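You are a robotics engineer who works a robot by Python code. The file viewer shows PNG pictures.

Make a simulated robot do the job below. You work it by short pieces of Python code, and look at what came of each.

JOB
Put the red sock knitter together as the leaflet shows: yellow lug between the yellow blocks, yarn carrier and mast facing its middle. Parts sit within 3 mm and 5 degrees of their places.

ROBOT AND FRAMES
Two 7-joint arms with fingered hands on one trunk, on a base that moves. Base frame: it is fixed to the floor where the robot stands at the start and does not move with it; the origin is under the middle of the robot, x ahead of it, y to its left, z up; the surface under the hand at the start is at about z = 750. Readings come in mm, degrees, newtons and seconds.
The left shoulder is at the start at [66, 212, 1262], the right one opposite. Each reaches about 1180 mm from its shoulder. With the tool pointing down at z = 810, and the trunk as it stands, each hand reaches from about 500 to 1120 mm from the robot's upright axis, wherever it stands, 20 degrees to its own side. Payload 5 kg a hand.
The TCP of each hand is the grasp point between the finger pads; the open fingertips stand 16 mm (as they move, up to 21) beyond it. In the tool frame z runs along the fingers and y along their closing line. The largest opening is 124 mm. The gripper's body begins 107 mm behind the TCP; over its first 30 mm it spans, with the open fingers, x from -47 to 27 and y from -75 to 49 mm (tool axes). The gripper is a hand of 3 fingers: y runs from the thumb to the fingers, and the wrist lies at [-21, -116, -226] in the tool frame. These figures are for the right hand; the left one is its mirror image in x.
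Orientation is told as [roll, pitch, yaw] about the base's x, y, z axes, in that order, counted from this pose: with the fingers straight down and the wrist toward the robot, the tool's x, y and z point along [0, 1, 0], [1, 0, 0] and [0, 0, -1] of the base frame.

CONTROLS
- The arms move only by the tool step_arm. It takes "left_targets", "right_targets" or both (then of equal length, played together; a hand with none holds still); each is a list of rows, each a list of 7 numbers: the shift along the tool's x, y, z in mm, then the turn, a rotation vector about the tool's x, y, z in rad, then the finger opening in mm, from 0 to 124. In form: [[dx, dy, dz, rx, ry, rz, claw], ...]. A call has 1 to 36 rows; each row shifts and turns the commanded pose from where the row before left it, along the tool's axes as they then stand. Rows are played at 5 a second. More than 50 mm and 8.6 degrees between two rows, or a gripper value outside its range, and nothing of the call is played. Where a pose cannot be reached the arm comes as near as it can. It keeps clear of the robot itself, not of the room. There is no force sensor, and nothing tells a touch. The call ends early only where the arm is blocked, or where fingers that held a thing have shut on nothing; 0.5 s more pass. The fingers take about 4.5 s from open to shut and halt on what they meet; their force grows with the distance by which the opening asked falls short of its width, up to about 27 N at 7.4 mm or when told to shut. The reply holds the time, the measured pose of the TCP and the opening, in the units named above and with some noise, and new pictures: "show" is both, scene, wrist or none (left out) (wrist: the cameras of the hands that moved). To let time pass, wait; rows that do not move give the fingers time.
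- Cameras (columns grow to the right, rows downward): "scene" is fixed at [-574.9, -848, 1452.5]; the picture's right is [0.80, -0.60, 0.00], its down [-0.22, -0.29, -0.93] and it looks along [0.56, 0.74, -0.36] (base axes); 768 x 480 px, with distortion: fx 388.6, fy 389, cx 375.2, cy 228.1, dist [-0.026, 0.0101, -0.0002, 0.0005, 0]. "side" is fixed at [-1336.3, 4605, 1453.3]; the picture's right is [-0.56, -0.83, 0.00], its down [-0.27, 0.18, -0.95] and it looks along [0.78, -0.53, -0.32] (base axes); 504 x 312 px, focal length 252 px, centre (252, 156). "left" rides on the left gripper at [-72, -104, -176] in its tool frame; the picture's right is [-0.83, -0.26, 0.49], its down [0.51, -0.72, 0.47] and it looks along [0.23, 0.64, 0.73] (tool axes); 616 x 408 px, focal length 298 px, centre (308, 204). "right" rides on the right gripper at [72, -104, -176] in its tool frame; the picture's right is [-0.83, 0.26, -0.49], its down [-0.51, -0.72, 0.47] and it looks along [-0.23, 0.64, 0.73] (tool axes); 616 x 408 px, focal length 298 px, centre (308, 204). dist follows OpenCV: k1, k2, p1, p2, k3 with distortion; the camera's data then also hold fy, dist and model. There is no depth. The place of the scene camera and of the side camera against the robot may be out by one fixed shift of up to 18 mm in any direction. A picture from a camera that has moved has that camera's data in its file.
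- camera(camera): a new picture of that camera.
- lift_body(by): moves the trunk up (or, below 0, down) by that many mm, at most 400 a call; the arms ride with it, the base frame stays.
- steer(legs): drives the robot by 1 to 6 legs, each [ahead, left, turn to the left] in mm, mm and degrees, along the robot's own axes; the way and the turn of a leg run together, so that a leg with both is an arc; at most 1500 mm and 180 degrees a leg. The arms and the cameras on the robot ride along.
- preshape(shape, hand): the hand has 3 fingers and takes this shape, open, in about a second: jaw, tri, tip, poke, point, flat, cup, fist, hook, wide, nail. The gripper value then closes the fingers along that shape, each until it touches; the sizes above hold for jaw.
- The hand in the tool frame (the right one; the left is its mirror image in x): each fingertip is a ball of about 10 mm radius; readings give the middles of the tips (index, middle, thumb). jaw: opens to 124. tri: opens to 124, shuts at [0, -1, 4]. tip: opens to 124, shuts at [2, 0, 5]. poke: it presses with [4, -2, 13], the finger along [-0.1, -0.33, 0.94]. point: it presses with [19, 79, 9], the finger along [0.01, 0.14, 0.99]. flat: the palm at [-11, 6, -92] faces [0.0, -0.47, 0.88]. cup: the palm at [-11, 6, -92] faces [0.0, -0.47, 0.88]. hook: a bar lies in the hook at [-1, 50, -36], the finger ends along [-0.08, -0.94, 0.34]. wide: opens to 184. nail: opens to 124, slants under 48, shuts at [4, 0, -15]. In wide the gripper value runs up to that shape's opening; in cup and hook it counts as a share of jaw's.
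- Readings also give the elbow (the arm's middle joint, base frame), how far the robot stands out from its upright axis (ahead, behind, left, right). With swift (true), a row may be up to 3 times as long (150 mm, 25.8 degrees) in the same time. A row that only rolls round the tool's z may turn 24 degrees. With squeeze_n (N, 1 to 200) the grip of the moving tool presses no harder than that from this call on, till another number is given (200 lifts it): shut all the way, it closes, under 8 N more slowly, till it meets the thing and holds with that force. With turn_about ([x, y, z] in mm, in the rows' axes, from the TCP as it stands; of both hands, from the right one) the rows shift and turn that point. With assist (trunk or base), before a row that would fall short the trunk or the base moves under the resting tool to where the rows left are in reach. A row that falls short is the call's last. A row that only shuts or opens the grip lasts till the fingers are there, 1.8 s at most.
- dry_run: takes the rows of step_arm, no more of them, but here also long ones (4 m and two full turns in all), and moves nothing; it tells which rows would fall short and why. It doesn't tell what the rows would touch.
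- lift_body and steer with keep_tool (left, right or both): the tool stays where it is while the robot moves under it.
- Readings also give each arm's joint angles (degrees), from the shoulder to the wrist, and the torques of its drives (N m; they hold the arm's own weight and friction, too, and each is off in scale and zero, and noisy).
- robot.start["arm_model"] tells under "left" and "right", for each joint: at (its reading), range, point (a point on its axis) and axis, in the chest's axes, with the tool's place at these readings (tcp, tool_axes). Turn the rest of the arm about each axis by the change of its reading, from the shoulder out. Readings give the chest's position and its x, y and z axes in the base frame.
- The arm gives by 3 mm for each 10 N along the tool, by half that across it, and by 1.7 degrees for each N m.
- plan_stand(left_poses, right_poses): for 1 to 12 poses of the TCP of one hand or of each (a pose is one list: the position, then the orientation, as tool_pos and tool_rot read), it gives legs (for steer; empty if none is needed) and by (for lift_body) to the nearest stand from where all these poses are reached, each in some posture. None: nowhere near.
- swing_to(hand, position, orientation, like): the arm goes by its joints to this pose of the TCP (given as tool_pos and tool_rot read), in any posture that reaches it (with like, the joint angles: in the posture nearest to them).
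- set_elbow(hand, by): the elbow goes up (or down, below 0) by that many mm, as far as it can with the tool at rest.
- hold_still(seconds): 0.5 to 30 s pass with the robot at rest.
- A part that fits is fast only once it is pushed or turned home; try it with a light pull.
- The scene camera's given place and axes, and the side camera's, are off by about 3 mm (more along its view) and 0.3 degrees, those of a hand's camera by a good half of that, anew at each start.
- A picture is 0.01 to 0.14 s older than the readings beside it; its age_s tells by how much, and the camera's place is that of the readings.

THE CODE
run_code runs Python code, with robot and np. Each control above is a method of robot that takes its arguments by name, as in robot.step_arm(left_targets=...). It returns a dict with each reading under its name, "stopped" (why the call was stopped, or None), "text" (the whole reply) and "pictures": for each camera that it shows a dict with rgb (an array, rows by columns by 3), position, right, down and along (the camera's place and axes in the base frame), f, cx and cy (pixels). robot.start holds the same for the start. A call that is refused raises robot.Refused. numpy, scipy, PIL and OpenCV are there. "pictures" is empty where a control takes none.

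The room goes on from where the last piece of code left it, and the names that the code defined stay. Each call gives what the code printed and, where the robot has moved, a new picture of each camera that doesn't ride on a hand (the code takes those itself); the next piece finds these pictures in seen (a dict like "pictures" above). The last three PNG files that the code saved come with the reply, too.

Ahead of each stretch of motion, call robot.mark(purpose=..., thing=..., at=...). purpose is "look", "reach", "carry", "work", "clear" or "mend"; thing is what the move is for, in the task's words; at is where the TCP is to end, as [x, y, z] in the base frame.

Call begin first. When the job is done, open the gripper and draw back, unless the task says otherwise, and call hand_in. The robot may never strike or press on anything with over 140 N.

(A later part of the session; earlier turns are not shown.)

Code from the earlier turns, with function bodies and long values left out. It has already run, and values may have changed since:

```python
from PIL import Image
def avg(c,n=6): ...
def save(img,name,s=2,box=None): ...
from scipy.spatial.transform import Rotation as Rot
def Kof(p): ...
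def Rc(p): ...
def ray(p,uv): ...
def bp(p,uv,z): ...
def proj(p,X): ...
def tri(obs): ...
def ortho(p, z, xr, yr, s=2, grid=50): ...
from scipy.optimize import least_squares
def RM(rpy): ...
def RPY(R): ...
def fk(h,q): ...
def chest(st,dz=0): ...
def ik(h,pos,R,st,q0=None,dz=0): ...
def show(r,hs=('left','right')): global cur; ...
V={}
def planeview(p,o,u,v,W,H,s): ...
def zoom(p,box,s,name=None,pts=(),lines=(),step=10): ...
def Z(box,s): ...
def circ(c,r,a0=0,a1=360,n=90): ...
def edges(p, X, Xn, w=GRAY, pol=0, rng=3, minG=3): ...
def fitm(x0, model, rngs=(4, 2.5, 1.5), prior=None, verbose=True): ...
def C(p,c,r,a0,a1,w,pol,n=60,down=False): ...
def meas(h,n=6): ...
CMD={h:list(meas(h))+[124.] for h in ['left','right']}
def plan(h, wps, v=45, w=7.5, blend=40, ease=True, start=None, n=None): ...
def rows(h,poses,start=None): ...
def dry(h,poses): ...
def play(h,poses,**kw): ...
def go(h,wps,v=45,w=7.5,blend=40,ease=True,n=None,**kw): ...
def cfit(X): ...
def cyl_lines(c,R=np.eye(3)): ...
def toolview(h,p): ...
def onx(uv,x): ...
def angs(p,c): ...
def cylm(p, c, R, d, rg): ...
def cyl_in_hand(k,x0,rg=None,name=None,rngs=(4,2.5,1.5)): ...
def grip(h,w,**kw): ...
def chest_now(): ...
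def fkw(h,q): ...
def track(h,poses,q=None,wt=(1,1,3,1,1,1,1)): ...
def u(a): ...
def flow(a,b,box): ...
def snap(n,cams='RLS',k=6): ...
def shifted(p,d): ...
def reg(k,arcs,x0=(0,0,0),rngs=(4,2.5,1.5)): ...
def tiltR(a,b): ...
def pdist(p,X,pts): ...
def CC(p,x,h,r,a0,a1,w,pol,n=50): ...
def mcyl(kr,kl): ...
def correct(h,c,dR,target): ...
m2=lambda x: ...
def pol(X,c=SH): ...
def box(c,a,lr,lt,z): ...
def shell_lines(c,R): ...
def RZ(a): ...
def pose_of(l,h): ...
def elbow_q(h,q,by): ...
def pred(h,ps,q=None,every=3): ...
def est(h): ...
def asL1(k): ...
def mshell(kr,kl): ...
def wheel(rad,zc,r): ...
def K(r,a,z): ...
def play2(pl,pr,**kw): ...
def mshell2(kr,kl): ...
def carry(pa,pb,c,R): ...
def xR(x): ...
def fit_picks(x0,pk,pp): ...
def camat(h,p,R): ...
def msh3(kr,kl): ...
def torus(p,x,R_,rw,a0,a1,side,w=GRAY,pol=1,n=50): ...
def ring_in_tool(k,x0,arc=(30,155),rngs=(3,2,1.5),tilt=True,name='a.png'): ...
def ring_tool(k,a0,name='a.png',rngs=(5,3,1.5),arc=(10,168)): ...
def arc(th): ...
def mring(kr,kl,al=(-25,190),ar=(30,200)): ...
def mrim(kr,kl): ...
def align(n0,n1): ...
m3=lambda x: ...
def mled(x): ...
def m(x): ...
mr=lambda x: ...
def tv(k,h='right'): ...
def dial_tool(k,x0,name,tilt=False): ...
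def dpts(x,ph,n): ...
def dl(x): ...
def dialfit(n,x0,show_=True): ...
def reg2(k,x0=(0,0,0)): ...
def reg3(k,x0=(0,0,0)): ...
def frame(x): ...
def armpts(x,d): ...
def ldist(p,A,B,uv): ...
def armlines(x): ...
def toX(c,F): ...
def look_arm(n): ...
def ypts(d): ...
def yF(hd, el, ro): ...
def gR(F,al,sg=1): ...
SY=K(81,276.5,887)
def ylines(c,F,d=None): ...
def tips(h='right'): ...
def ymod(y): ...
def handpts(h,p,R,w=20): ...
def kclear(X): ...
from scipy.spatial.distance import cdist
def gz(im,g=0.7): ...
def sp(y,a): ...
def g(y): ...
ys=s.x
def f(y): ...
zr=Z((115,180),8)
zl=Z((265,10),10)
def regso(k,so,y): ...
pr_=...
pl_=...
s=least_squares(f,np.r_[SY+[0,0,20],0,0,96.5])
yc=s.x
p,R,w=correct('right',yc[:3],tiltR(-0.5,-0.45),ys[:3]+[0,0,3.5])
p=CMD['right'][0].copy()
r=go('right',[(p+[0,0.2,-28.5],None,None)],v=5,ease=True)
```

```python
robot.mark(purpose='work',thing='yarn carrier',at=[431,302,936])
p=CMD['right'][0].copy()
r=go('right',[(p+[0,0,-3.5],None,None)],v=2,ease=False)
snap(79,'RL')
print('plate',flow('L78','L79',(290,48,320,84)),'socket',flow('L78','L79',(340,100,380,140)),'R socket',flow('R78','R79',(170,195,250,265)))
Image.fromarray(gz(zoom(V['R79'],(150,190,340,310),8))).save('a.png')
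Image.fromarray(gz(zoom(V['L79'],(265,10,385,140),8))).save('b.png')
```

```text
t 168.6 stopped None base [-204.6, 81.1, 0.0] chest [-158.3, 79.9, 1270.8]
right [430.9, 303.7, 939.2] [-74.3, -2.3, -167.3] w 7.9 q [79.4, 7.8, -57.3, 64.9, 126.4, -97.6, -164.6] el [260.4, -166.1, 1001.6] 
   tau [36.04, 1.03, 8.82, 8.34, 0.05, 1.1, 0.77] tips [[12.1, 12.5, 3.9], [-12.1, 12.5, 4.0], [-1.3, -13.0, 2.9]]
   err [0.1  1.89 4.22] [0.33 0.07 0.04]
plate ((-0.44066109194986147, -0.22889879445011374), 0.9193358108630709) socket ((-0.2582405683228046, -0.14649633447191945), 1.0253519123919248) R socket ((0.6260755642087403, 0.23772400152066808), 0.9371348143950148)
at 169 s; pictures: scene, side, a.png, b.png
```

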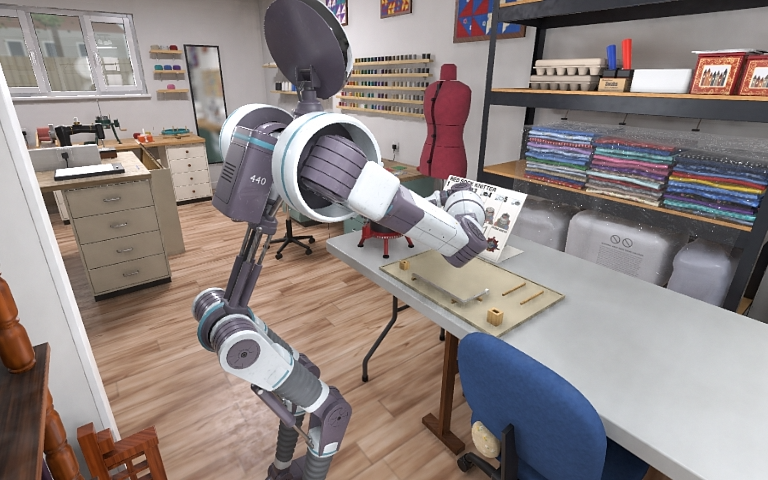

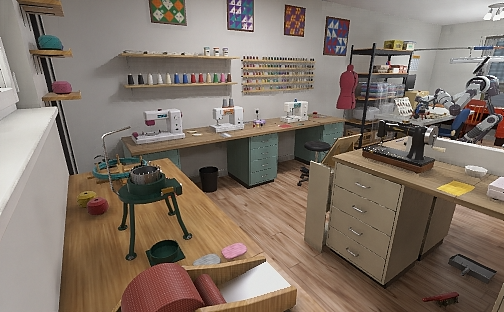

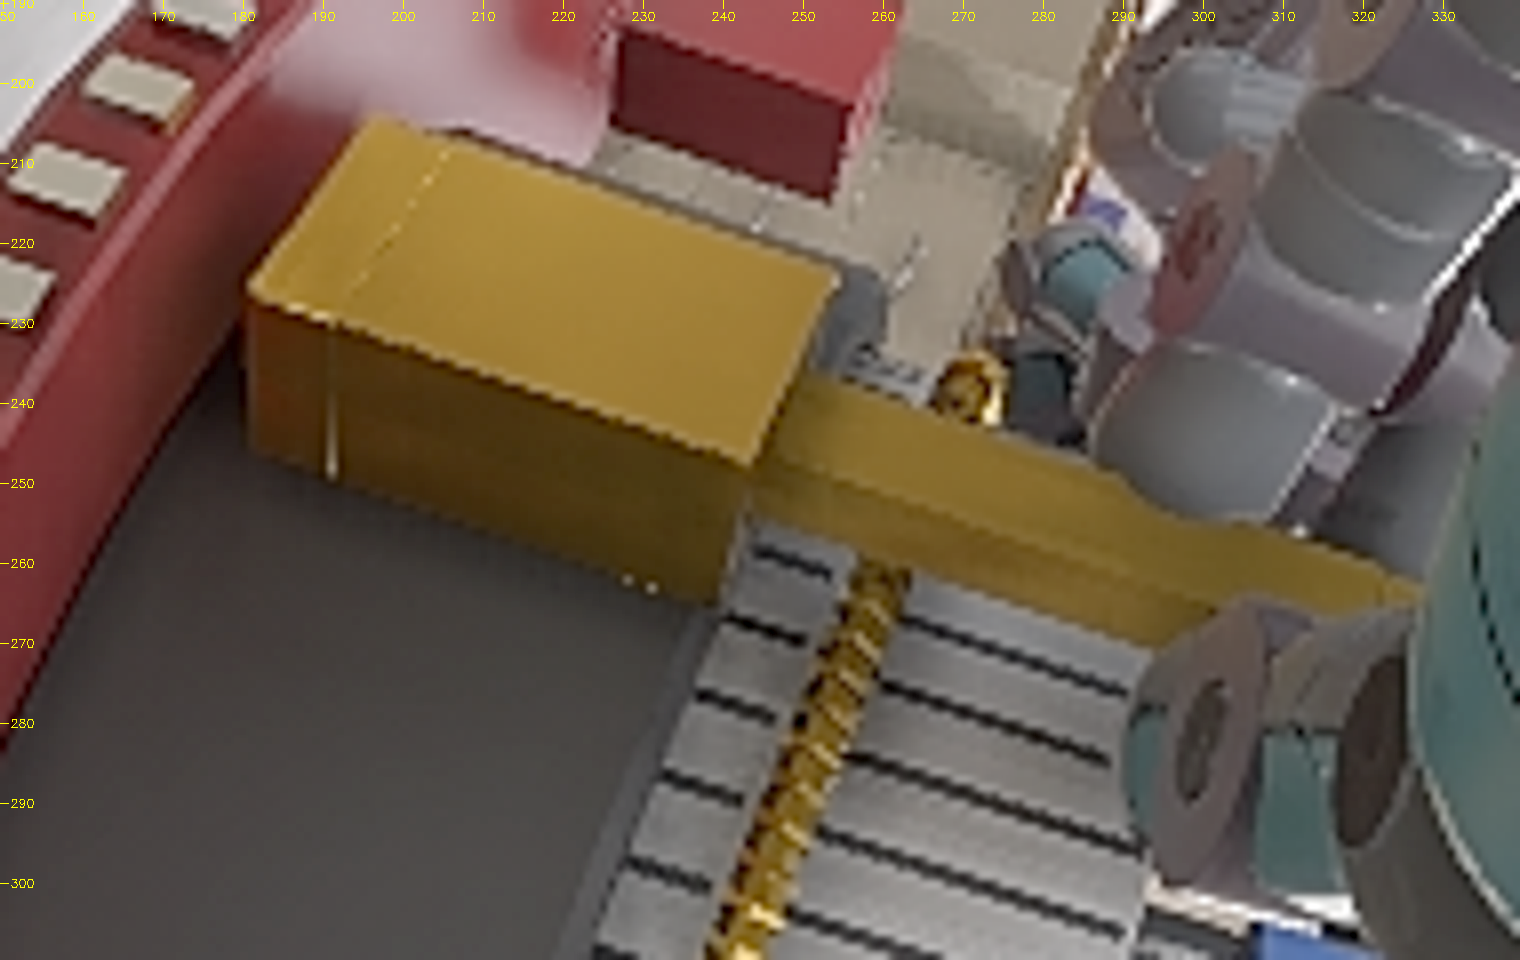

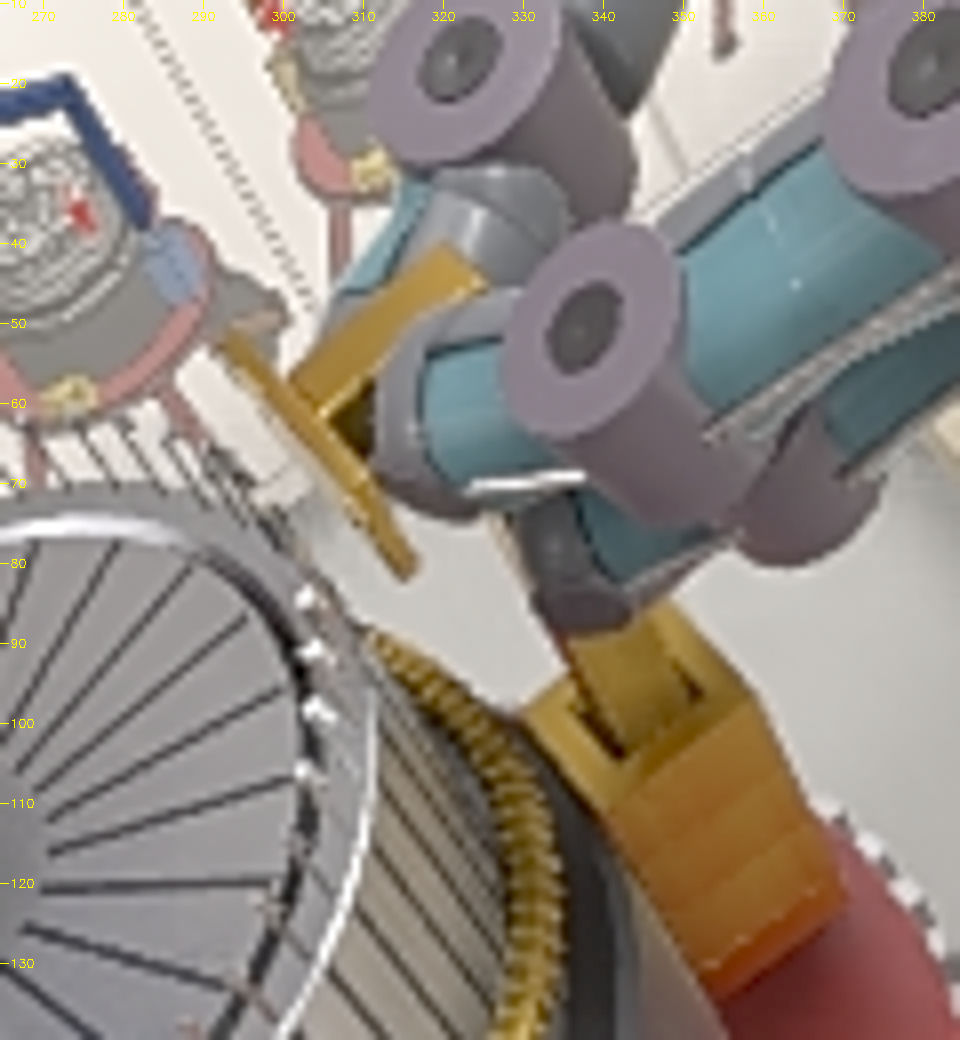

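```python
zoom(V['R59'],(235,75,350,245),7,'a.png')
zoom(V['R50'],(45,205,455,408),4,'b.png')
zoom(V['L58r'],(530,285,616,390),11,'c.png')
```

```text
at 169 s; pictures: a.png, b.png, c.png
```

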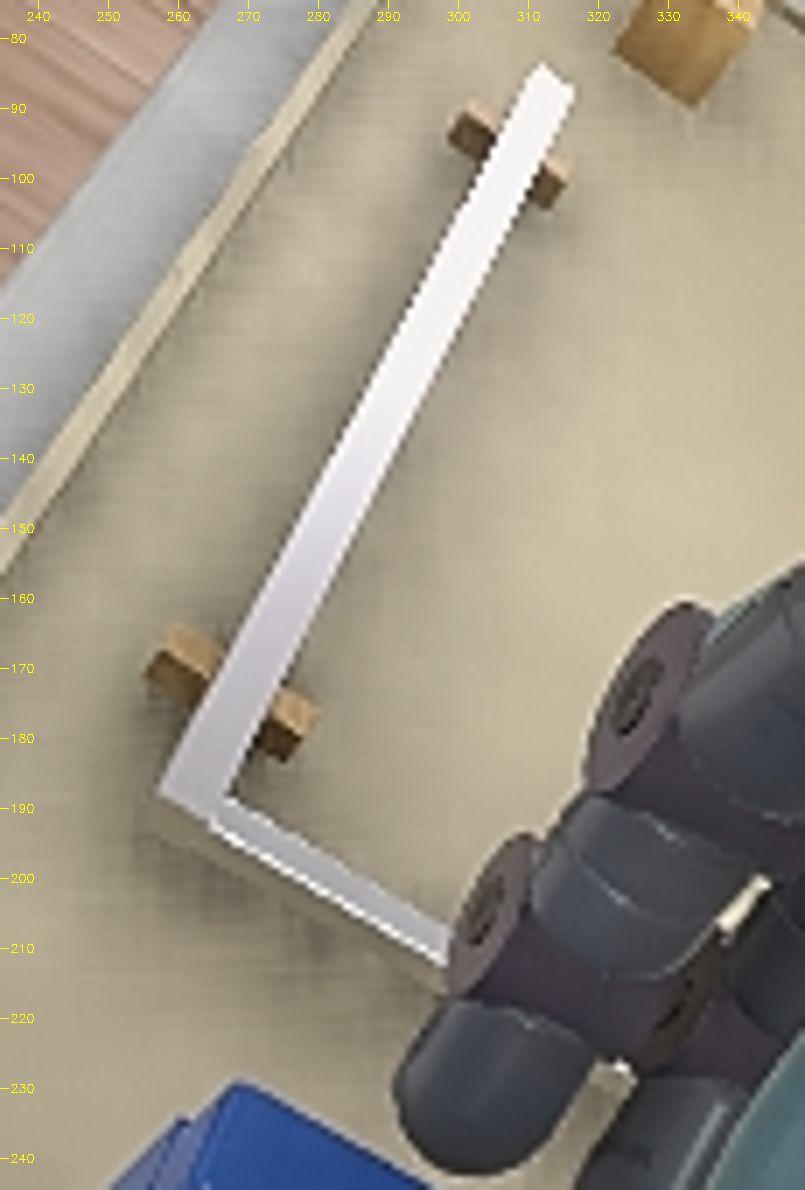

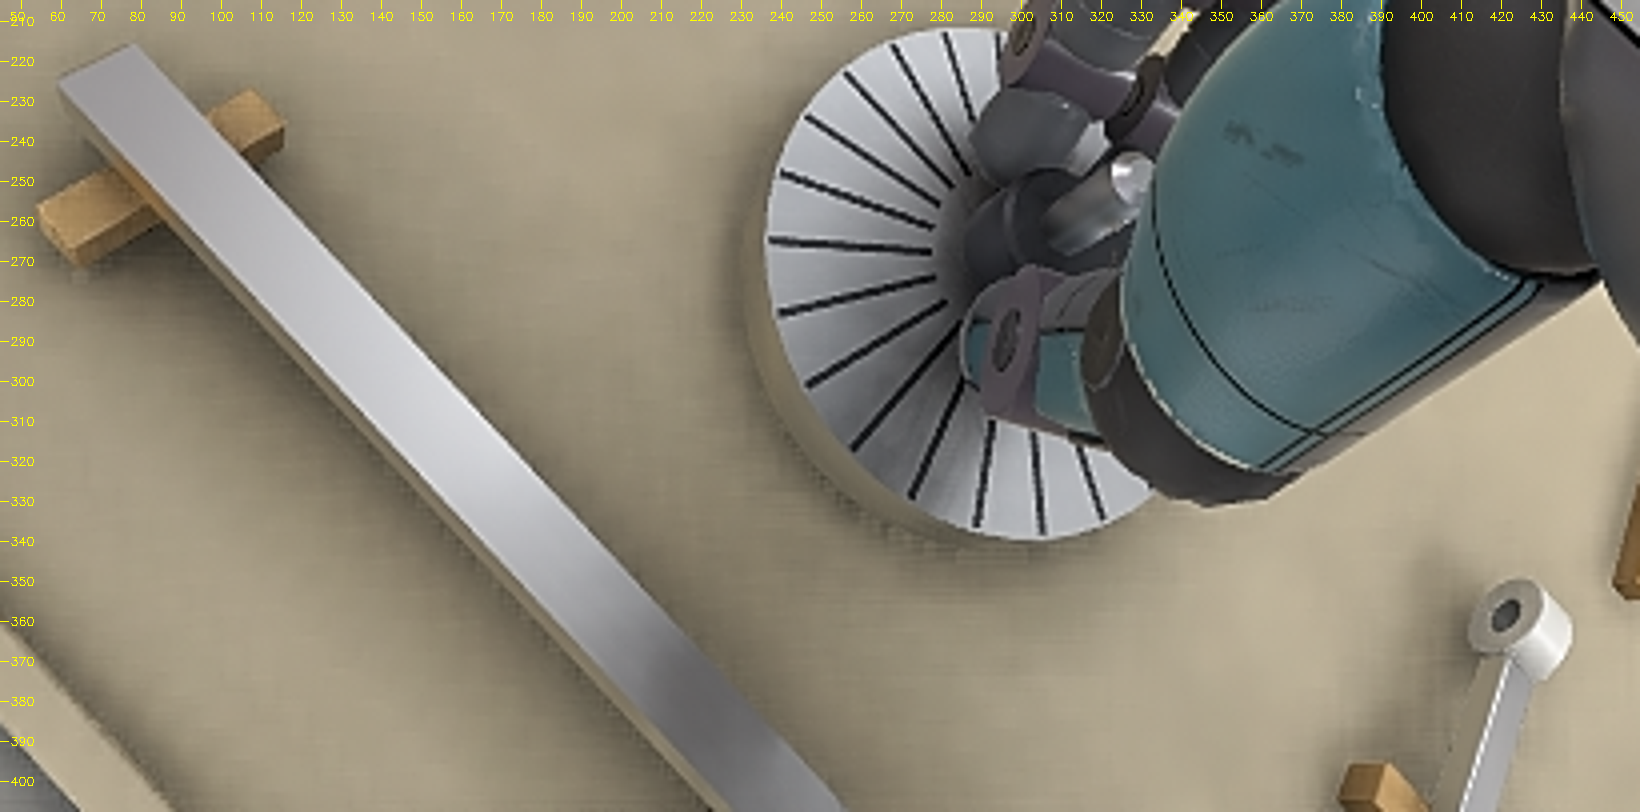

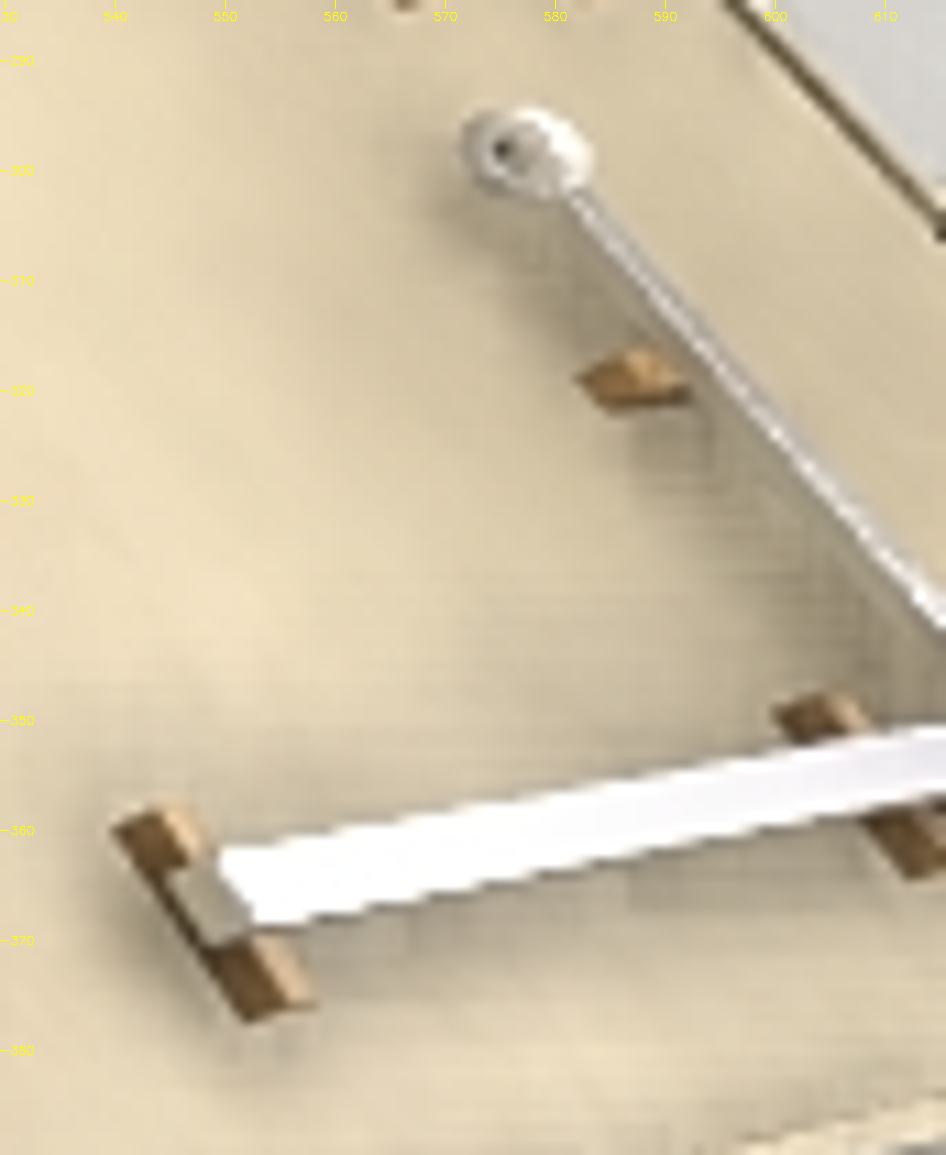

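```python
def mpts(d):
    w,L,ex,ez=d; P={}
    for a,sa in (('m',-1),('p',1)):
        for b,sb in (('m',-1),('p',1)):
            P['f'+a+b]=(sa*w/2,sb*w/2,0); P['t'+a+b]=(sa*w/2,sb*w/2,L)
    P['eye']=(ex,0,ez); return P
def mF(hd,el=0,ro=0): return RZ(hd)@Rot.from_euler('x',90-el,degrees=True).as_matrix()@RZ(ro)
za=Z((235,75),7); zb=Z((45,205),4); zc=Z((530,285),11); A,B,Cc=V['R59'],V['R50'],V['L58r']
obs=[(A,'fmp',za(542,62)),(A,'fpp',za(576,90)),(A,'tmp',za(159,792)),(A,'tpp',za(211,828)),(B,'fmp',zb(58,82)),(B,'fpp',zb(133,42)),(B,'eye',zb(1505,614)),(Cc,'fpp',zc(214,853)),(Cc,'fmp',zc(256,930)),(Cc,'fpm',zc(168,877)),(Cc,'fmm',zc(208,950)),(Cc,'eye',zc(505,150))]
lobs=[(B,'fmp','tmp',zb(735,810)),(B,'fpp','tpp',zb(845,808)),(Cc,'fpp','tpp',zc(940,724)),(Cc,'fmp','tmp',zc(940,797))]
def f(y):
    F=mF(y[3]); P={k:y[:3]+F@np.array(v) for k,v in mpts(y[4:]).items()}
    return np.r_[np.concatenate([proj(p,P[k])-uv for p,k,uv in obs]),[ldist(p,P[a],P[b],uv) for p,a,b,uv in lobs]]
s=least_squares(f,[320,110,770,0,10,230,118,220],loss='soft_l1'); print(s.x,s.fun.round(1)); xm=s.x
Fm=mF(xm[3]); SM=K(118.4,186.6,872); Fmf=RZ(6.5)
Lm=xm[5]; va=Lm*100; vb=105*36; vc=np.pi*(7**2-3**2)*10; com=(va*Lm/2+(vb+vc)*(Lm-3))/(va+vb+vc); print('com',com,(vb*57+vc*118)/(va+vb+vc),(va+vb+vc)*7.8e-3)
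def gM(F,al):
    a=np.radians(al); z=-np.cos(a)*F[:,1]-np.sin(a)*F[:,2]; y=F[:,0]; return np.c_[np.cross(y,z),y,z]
for al in (0,12):
    Rm,Rn=gM(Fm,al),gM(Fmf,al); Gm=xm[:3]+Fm@[0,0,com]; Gn=SM+[0,0,com-35]; print(RPY(Rm),RPY(Rn),Gm,Gn)
    psL=plan('left',[((295,250,930),(0,12,0),36),(Gm+[0,0,60],Rm,30),(Gm+[0,0,4],None,30)])
    q=pred('left',psL,every=3); dry('left',psL); print([round(kclear(handpts('left',a[0],a[1],40))) for a in psL])
    ps2=plan('left',[(Gm+[0,0,70],None,None),((300,200,1040),Rot.from_matrix([Rm,Rn,Rn]).mean().as_matrix(),None),(Gn+[0,0,55],Rn,None),(Gn,None,None)],start=psL[-1])
    pred('left',ps2,q,every=2)
```

```text
[314.17  88.21 769.84  -0.8    9.92 244.95 120.16 241.59] [ 0.5  3.5  0.6  3.1  2.   0.9  2.1  0.2 -0.6 -0.3  0.1  0.2 -0.1 -0.2
  0.2 -0.1  0.6 -0.9 -0.4 -0.3  0.1 -0.8  1.  -0.3 -1.3 -1.  -0.2  0.3]
com 142.8501083820884 12.31718235061002 230.34462514108213
[-0.   0.  -0.8] [-90.    0.    6.5] [312.18 -54.62 769.84] [307.28 371.39 979.85]
2 tcp [291. 306. 927.] q [  40.   43.  -17.  141.   39. -109.   45.] el [-15. 612. 928.] wr [ 221.  327. 1171.] margin 3 err 0.0
5 tcp [299. 180. 907.] q [  51.   33.  -38.  139.   26. -113.   55.] el [ 64. 536. 903.] wr [ 221.  201. 1148.] margin 2 err 0.0
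8 tcp [306.  57. 866.] q [  53.   22.  -54.  132.   10. -112.   59.] el [ 94. 441. 871.] wr [ 208.   79. 1100.] margin 3 err 0.0
11 tcp [312. -52. 815.] q [  54.   12.  -64.  121.   -2. -106.   64.] el [102. 362. 854.] wr [ 197.  -29. 1041.] margin 9 err 0.0
13 tcp [312. -55. 774.] q [  52.   13.  -66.  118.   -4. -101.   65.] el [ 87. 370. 847.] wr [197. -32. 999.] margin 14 err 0.0
dry 14 left hand would fall short: row 11, 12 (row 11: the arm would meet the other arm; short by 5.0 mm and 0.0 degrees; another posture of the arm reaches the last pose; with assist the robot looks for a place from which the rows are in reach)
left fingertips at the last pose, as now bent (base frame): [[344.0, -64.0, 769.0], [344.0, -41.0, 770.0], [284.0, -55.0, 771.0]]
[22, 21, 28, 52, 83, 108, 139, 171, 207, 243, 280, 303, 301, 299]
1 tcp [312. -54. 818.] q [  54.   12.  -64.  121.   -2. -106.   64.] el [103. 360. 855.] wr [ 197.  -30. 1043.] margin 9 err 0.0
3 tcp [310.  -9. 876.] q [  51.   18.  -55.  132.    5. -102.   65.] el [ 80. 414. 854.] wr [ 192.   57. 1091.] margin 12 err 0.0
5 tcp [307.  51. 923.] q [ 44.  28. -40. 141.  17. -90.  68.] el [ 23. 493. 859.] wr [ 185.  168. 1113.] margin 3 err 0.0
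7 tcp [304. 111. 970.] q [ 36.  38. -25. 142.  36. -72.  69.] el [-36. 573. 888.] wr [ 198.  275. 1117.] margin 2 err 15.8
9 tcp [ 301.  171. 1017.] q [ 23.  45.  -7. 142.  54. -54.  67.] el [-116.  628.  921.] wr [ 189.  371. 1114.] margin 2 err 13.6
11 tcp [ 302.  247. 1039.] q [  8.  45.  11. 139.  76. -42.  54.] el [-207.  633.  932.] wr [ 166.  455. 1091.] margin 5 err 0.0
13 tcp [ 306.  336. 1036.] q [  4.  34.  23. 129. 103. -47.  33.] el [-251.  573.  890.] wr [ 167.  549. 1035.] margin 15 err 0.0
15 tcp [307. 371. 995.] q [  4.  29.  25. 122. 111. -52.  23.] el [-260.  534.  866.] wr [167. 582. 973.] margin 22 err 0.0
16 tcp [307. 371. 980.] q [  4.  28.  24. 120. 112. -53.  21.] el [-262.  526.  862.] wr [167. 582. 959.] margin 24 err 0.0
[12.   0.  -0.8] [-78.    0.    6.5] [312.18 -54.62 769.84] [307.28 371.39 979.85]
2 tcp [291. 306. 927.] q [  40.   43.  -17.  141.   39. -109.   45.] el [-15. 612. 928.] wr [ 221.  327. 1171.] margin 3 err 0.0
5 tcp [299. 180. 907.] q [  56.   36.  -45.  139.   28. -113.   60.] el [ 90. 554. 933.] wr [ 221.  190. 1149.] margin 2 err 0.0
8 tcp [306.  57. 866.] q [  74.   27.  -75.  130.   23. -113.   77.] el [202. 474. 980.] wr [ 208.   48. 1101.] margin 2 err 0.0
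11 tcp [312. -52. 815.] q [  81.   13.  -90.  117.   20. -112.   87.] el [255. 362. 999.] wr [ 196.  -76. 1040.] margin 3 err 0.0
13 tcp [312. -55. 774.] q [  79.   13.  -92.  113.   17. -109.   88.] el [245. 361. 985.] wr [196. -79. 999.] margin 6 err 0.0
dry 14 left hand would fall short: row 11, 12, 13, 14 (row 11: the arm would meet the other arm; short by 38.0 mm and 2.0 degrees; the last pose is in reach with the trunk moved by 50.0 mm; with assist the robot looks for a place from which the rows are in reach)
left fingertips at the last pose, as now bent (base frame): [[344.0, -63.0, 768.0], [344.0, -40.0, 774.0], [284.0, -54.0, 771.0]]
[22, 21, 28, 52, 84, 108, 139, 174, 211, 250, 289, 315, 316, 317]
1 tcp [312. -54. 818.] q [  81.   12.  -90.  117.   20. -112.   87.] el [ 256.  360. 1000.] wr [ 196.  -77. 1043.] margin 3 err 0.0
3 tcp [310.  -9. 876.] q [  81.   22.  -83.  129.   22. -108.   89.] el [ 240.  442. 1011.] wr [ 192.   10. 1100.] margin 7 err 0.0
5 tcp [307.  51. 923.] q [ 77.  37. -74. 139.  25. -94.  93.] el [ 184.  555. 1026.] wr [ 185.  125. 1134.] margin 5 err 0.0
7 tcp [304. 111. 970.] q [ 76.  54. -67. 142.  34. -71.  95.] el [ 106.  661. 1080.] wr [ 207.  235. 1151.] margin 2 err 21.0
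9 tcp [ 301.  171. 1017.] q [ 74.  73. -64. 142.  42. -41.  97.] el [  -1.  740. 1162.] wr [ 208.  349. 1154.] margin 2 err 25.6
11 tcp [ 302.  247. 1039.] q [ 70.  90. -67. 142.  29. -15. 115.] el [-105.  770. 1246.] wr [ 171.  442. 1134.] margin 2 err 3.2
13 tcp [ 306.  336. 1036.] q [ 108.   98. -112.  133.   27.   10.  120.] el [-174.  770. 1253.] wr [ 167.  544. 1082.] margin 11 err 0.0
15 tcp [307. 371. 995.] q [ 110.   96. -120.  125.   37.   22.  110.] el [-164.  771. 1247.] wr [ 167.  582. 1021.] margin 19 err 0.0
16 tcp [307. 371. 980.] q [ 110.   95. -122.  124.   40.   23.  106.] el [-155.  771. 1245.] wr [ 167.  582. 1006.] margin 20 err 0.0
at 169 s; pictures: scene, side
```

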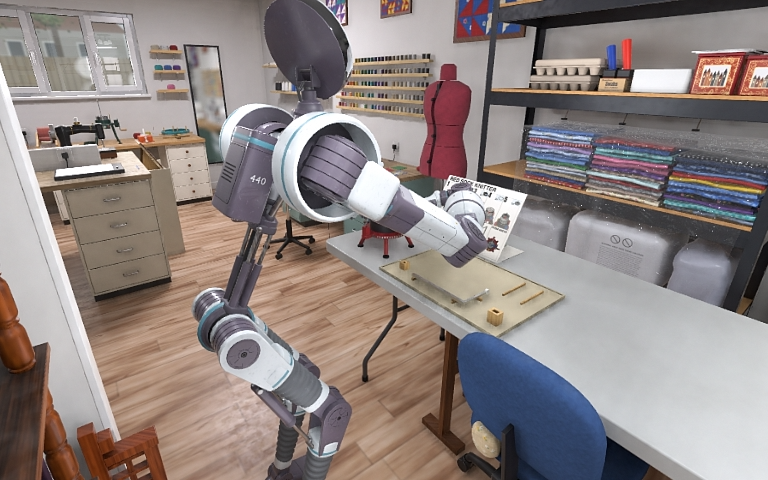

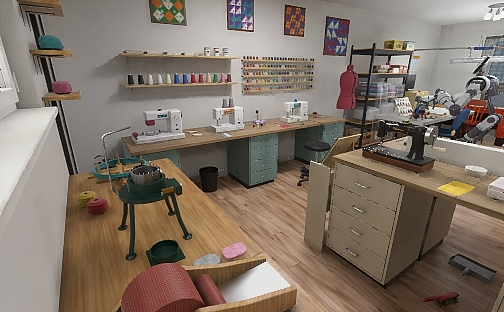

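```python
Rm,Rn=gM(Fm,0),gM(Fmf,0); Gm=xm[:3]+Fm@[0,0,145]
p,R,_=CMD['right']; st=[p+[0,0.5,3.5],R,26.]
back=st[0]-u(96.5)*60+[0,0,8]
for tgt,rot in (((500,-130,930),(-45,0,150)),((520,-150,930),(-20,0,125))):
    psR=plan('right',[(back,None,30),(tgt,rot,40)],start=st,v=35,blend=30,n=18)
    pred('right',psR,every=3)
    cr=camat('right',psR[-1][0],psR[-1][1]); print(cr['position'],proj(cr,np.array([Gm,xm[:3],SM,SY])).round())
psL=plan('left',[((312,260,925),(0,8,0),36),((318,80,860),(0,2,0),32),(Gm+[0,0,50],Rm,30)],n=16)
psL=[tuple(CMD['left'])]*5+psL
pred('left',psL,every=2); print([round(kclear(handpts('left',a[0],a[1],40))) for a in psL])
psR2=psR+[psR[-1]]*3
print(robot.dry_run(left_targets=rows('left',psL),right_targets=rows('right',psR2))['text'])
print([round(cdist(handpts('left',a[0],a[1],40),handpts('right',b[0],b[1],10)).min()) for a,b in zip(psL,psR2)])
```

```text
2 tcp [437. 248. 945.] q [  79.   13.  -56.   69.  128.  -99. -164.] el [ 254. -210. 1000.] wr [ 598.   68. 1024.] margin 8 err 0.0
5 tcp [450. 167. 943.] q [  78.   23.  -54.   77.  127.  -95. -157.] el [ 232. -288. 1003.] wr [ 586.  -25. 1040.] margin 15 err 0.0
8 tcp [464.  86. 940.] q [  76.   32.  -53.   83.  126.  -91. -151.] el [ 203. -358. 1015.] wr [ 570. -113. 1057.] margin 21 err 0.0
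11 tcp [477.   5. 936.] q [  76.   40.  -52.   86.  125.  -88. -146.] el [ 172. -417. 1035.] wr [ 553. -194. 1075.] margin 26 err 0.0
14 tcp [491. -76. 932.] q [  76.   47.  -51.   88.  123.  -86. -141.] el [ 141. -463. 1059.] wr [ 538. -268. 1093.] margin 29 err 0.0
17 tcp [ 500. -130.  930.] q [  76.   51.  -50.   88.  121.  -84. -138.] el [ 122. -488. 1076.] wr [ 528. -313. 1105.] margin 31 err 0.0
[ 502.39 -333.87 1003.54] [[225. 106.]
 [275. 153.]
 [364. 194.]
 [362. 243.]]
2 tcp [438. 245. 945.] q [  79.   13.  -56.   69.  128.  -99. -163.] el [ 253. -213. 1000.] wr [ 598.   65. 1025.] margin 9 err 0.0
5 tcp [455. 161. 943.] q [  78.   24.  -55.   78.  127.  -92. -150.] el [ 230. -301. 1008.] wr [ 581.  -33. 1048.] margin 22 err 0.0
8 tcp [473.  76. 939.] q [  78.   34.  -55.   85.  125.  -86. -136.] el [ 204. -375. 1032.] wr [ 562. -118. 1077.] margin 29 err 0.0
11 tcp [490.  -9. 936.] q [  80.   42.  -56.   89.  121.  -82. -122.] el [ 179. -431. 1064.] wr [ 547. -189. 1106.] margin 33 err 0.0
14 tcp [508. -94. 932.] q [  83.   48.  -58.   90.  115.  -80. -109.] el [ 159. -469. 1097.] wr [ 540. -246. 1134.] margin 35 err 0.0
17 tcp [ 520. -150.  930.] q [  85.   51.  -60.   90.  110.  -80. -101.] el [ 150. -486. 1118.] wr [ 540. -278. 1149.] margin 35 err 0.0
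[ 474.92 -308.53 1070.76] [[199. 104.]
 [274. 109.]
 [388.  88.]
 [405. 141.]]
1 tcp [285. 392. 922.] q [ 27.  52.  -2. 140.  45. -98.  39.] el [-95. 669. 969.] wr [ 210.  413. 1164.] margin 4 err 0.0
3 tcp [285. 392. 922.] q [ 27.  52.  -2. 140.  45. -98.  39.] el [-95. 669. 969.] wr [ 210.  413. 1164.] margin 4 err 0.0
5 tcp [287. 381. 922.] q [ 29.  51.  -4. 140.  44. -99.  39.] el [-85. 663. 964.] wr [ 212.  402. 1164.] margin 4 err 0.0
7 tcp [298. 326. 923.] q [  37.   46.  -14.  141.   38. -104.   43.] el [-37. 628. 936.] wr [ 219.  348. 1164.] margin 3 err 0.0
9 tcp [311. 261. 922.] q [  44.   38.  -24.  140.   31. -109.   46.] el [ 14. 577. 909.] wr [ 227.  282. 1161.] margin 4 err 0.0
11 tcp [314. 198. 903.] q [  46.   32.  -33.  139.   21. -110.   49.] el [ 35. 531. 885.] wr [ 222.  219. 1139.] margin 5 err 0.0
13 tcp [316. 135. 880.] q [  47.   27.  -42.  136.   12. -110.   51.] el [ 49. 484. 866.] wr [ 216.  156. 1113.] margin 5 err 0.0
15 tcp [317.  72. 858.] q [  48.   21.  -49.  132.    4. -109.   53.] el [ 60. 437. 851.] wr [ 209.   93. 1087.] margin 6 err 0.0
17 tcp [315.   7. 839.] q [  49.   15.  -55.  127.   -2. -108.   56.] el [ 69. 387. 841.] wr [ 203.   30. 1066.] margin 7 err 0.0
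19 tcp [313. -46. 823.] q [  50.   10.  -59.  122.   -6. -107.   57.] el [ 74. 345. 836.] wr [ 198.  -23. 1049.] margin 8 err 0.0
20 tcp [312. -57. 820.] q [  50.    9.  -60.  121.   -6. -106.   58.] el [ 75. 337. 836.] wr [ 197.  -34. 1045.] margin 9 err 0.0
[22, 22, 22, 22, 22, 21, 19, 18, 26, 45, 70, 87, 109, 134, 160, 189, 218, 247, 278, 298, 309]
every row is in reach
left fingertips at the last pose, as now bent (base frame): [[344.0, -66.0, 816.0], [344.0, -43.0, 817.0], [284.0, -57.0, 817.0]]
right fingertips at the last pose, as now bent (base frame): [[503.0, -145.0, 924.0], [521.0, -131.0, 933.0], [528.0, -158.0, 930.0]]
[77, 92, 118, 143, 169, 184, 189, 184, 179, 175, 175, 173, 170, 167, 166, 167, 158, 140, 118, 106, 102]
at 169 s; pictures: scene, side
```

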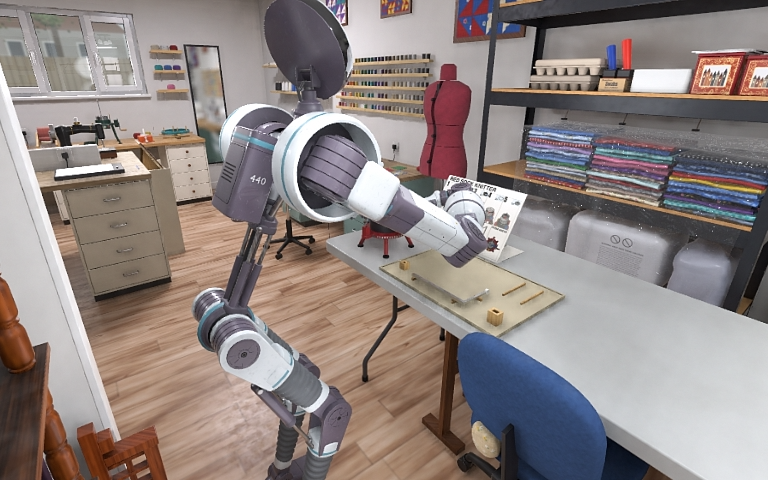

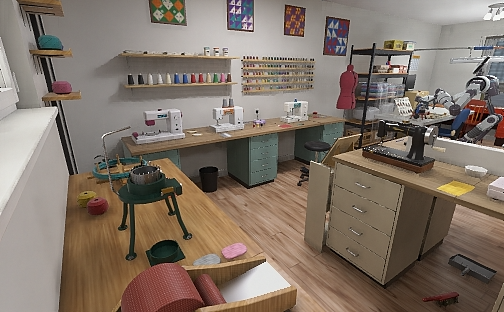

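```python
robot.mark(purpose='clear',thing='yarn carrier',at=[520,-150,930])
p,R,_=CMD['right']
r=play('right',[(p+[0,0.3,2.5],R,0.),tuple(st),tuple(st),tuple(st)],squeeze_n=200)
assert r['right_width']>19
robot.mark(purpose='reach',thing='mast',at=(Gm+[0,0,4]).round().tolist())
r=play2(psL,psR2)
snap(80,'RLS')
def mlines(c,F):
    P={k:c+F@np.array(v) for k,v in mpts(xm[4:]).items()}
    return [np.array([P[k] for k in ['fmp','fpp','tpp','tmp','fmp']]),np.array([P[k] for k in ['fmm','fpm','tpm','tmm','fmm']]),np.array([c+F@[0,0,xm[7]],P['eye']])]
zoom(V['R80'],(0,0,616,408),2,'a.png',lines=mlines(xm[:3],Fm),pts=tips('left'),step=0)
zoom(V['L80'],(0,0,616,408),2,'b.png',lines=mlines(xm[:3],Fm),pts=tips('left'),step=0)
```

```text
t 169.8 stopped None base [-204.5, 81.1, 0.0] chest [-155.3, 79.3, 1271.1]
right [431.0, 304.5, 940.3] [-74.1, -2.3, -167.3] w 23.2 q [79.4, 7.9, -57.2, 65.3, 126.2, -97.4, -164.2] el [260.0, -170.1, 1000.9] 
   tau [41.65, -0.88, 14.63, 10.0, 2.33, 0.55, 0.76] tips [[12.3, 20.6, 5.2], [-12.0, 21.5, 5.3], [-1.1, -22.1, 3.7]]
   err [0.2  2.19 1.82] [0.14 0.03 0.04]
t 174.6 stopped None base [-204.5, 81.1, 0.0] chest [-155.3, 79.3, 1271.4]
left [313.5, -56.7, 819.1] [0.0, 0.1, -0.6] w 30.9 q [53.6, 11.2, -63.7, 120.9, -2.7, -106.7, 63.0] el [102.7, 351.0, 853.0] 
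   tau [24.67, -7.03, 8.34, 11.51, -1.0, 0.79, -0.08] tips [[-9.1, 25.2, 4.5], [15.0, 25.7, 3.7], [-0.3, -26.2, 3.4]]
right [520.0, -146.5, 933.4] [-19.8, 0.1, 124.9] w 40.1 q [85.8, 51.4, -60.4, 90.2, 110.3, -79.6, -99.8] el [150.5, -486.8, 1123.7] 
   tau [33.04, 15.35, 17.11, 4.37, 1.99, 1.19, 0.45] tips [[12.2, 29.9, 4.6], [-11.8, 29.3, 4.6], [0.2, -29.9, 2.9]]
   err left [ 1.35  0.07 -0.74] [0.  0.1 0.2]
   err right [0.  3.5 3.4] [-0.2   0.11 -0.1 ]
at 175 s; pictures: scene, side, a.png, b.png
```

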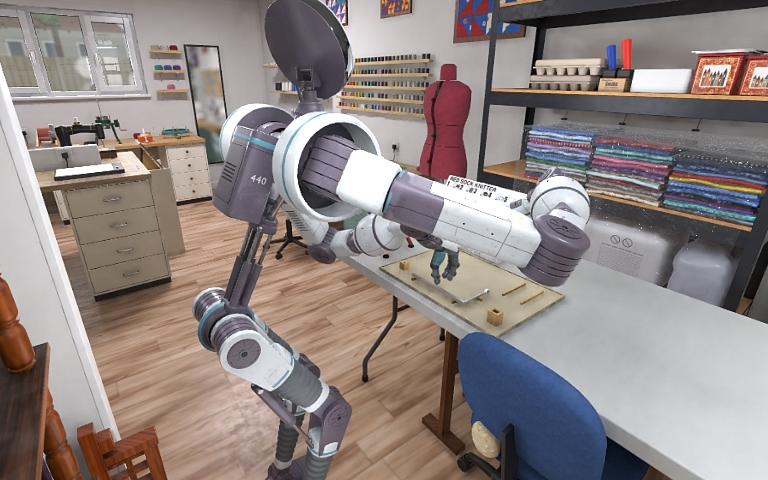

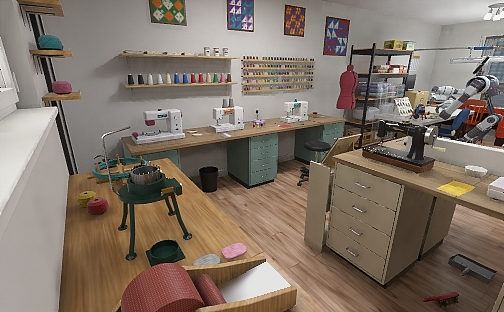

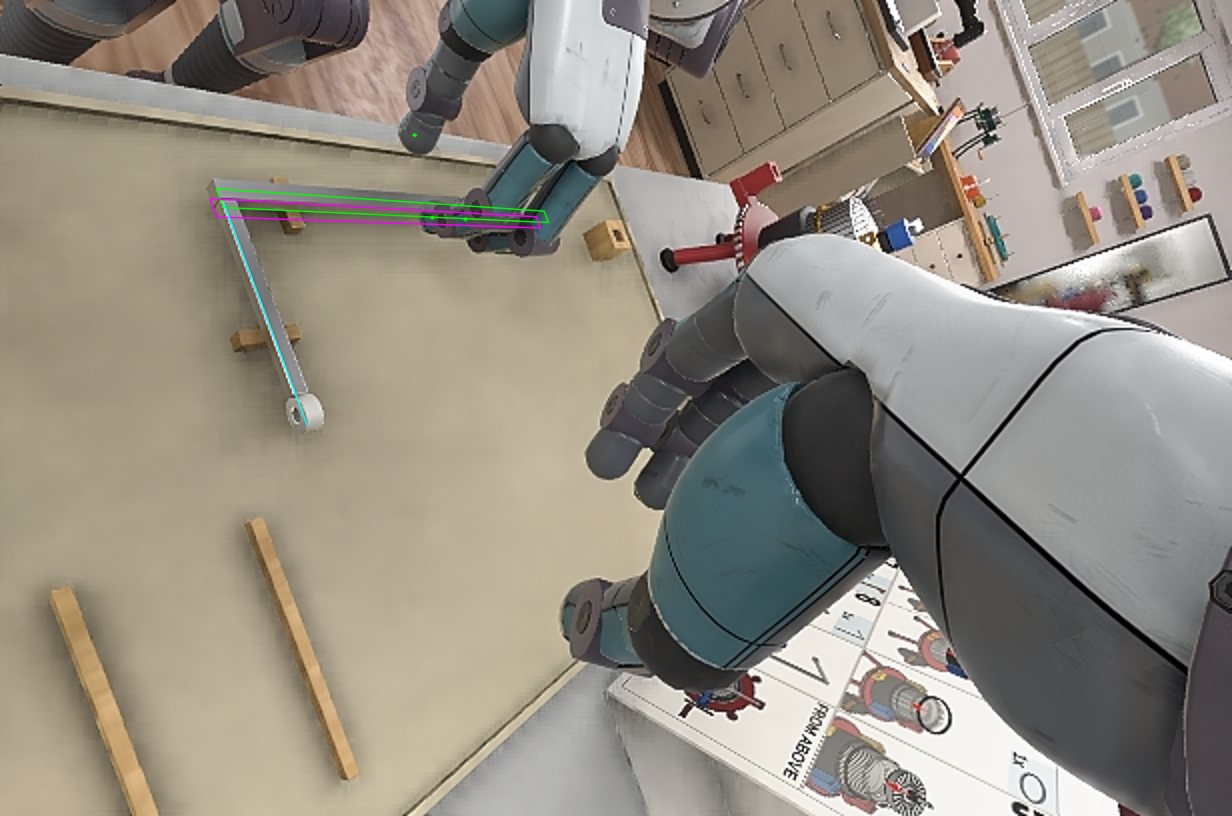

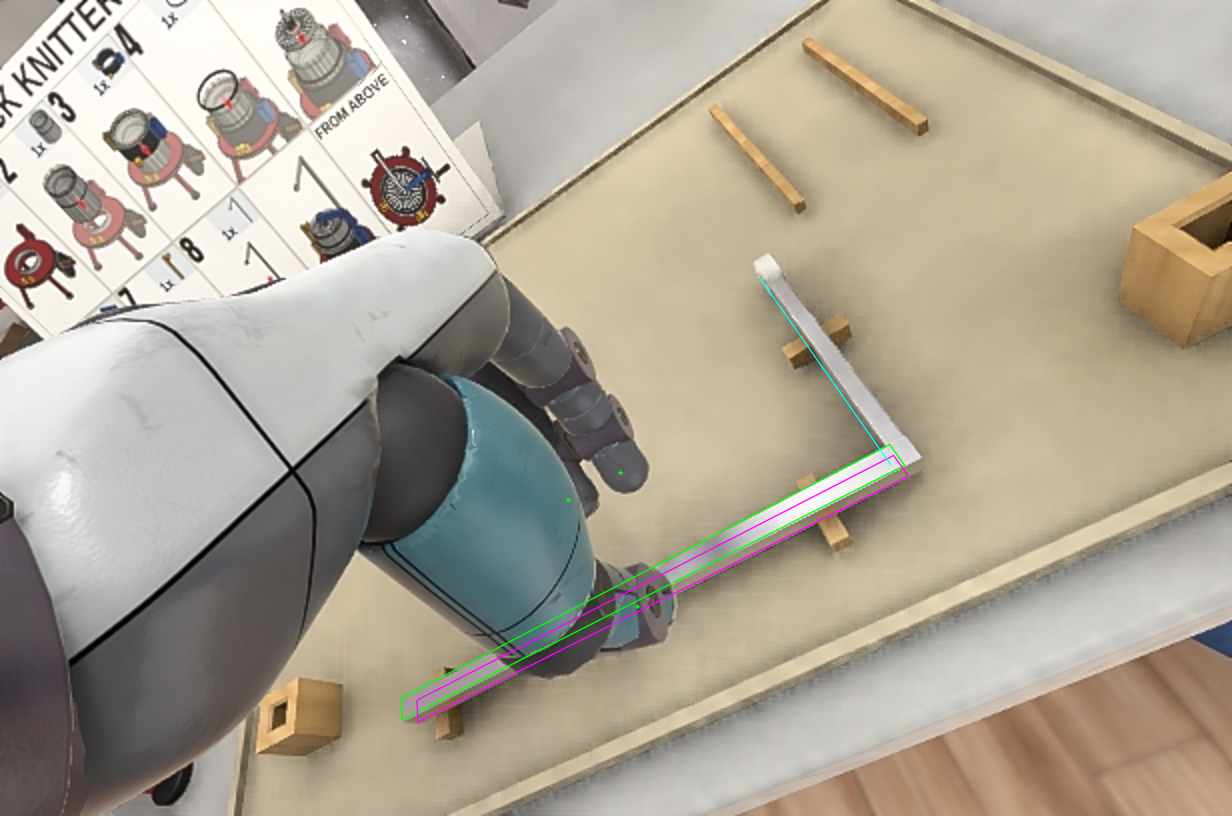

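```python
a=zoom(V['L80'],(190,320,270,380),11); b=zoom(V['L80'],(395,200,475,260),11)
Image.fromarray(np.hstack([a,b])).save('a.png')
zoom(V['R80'],(90,20,290,135),7,'b.png',pts=tips('left'))
zoom(V['L80'],(270,200,360,330),8,'c.png',pts=tips('left'))
```

```text
at 175 s; pictures: a.png, b.png, c.png
```

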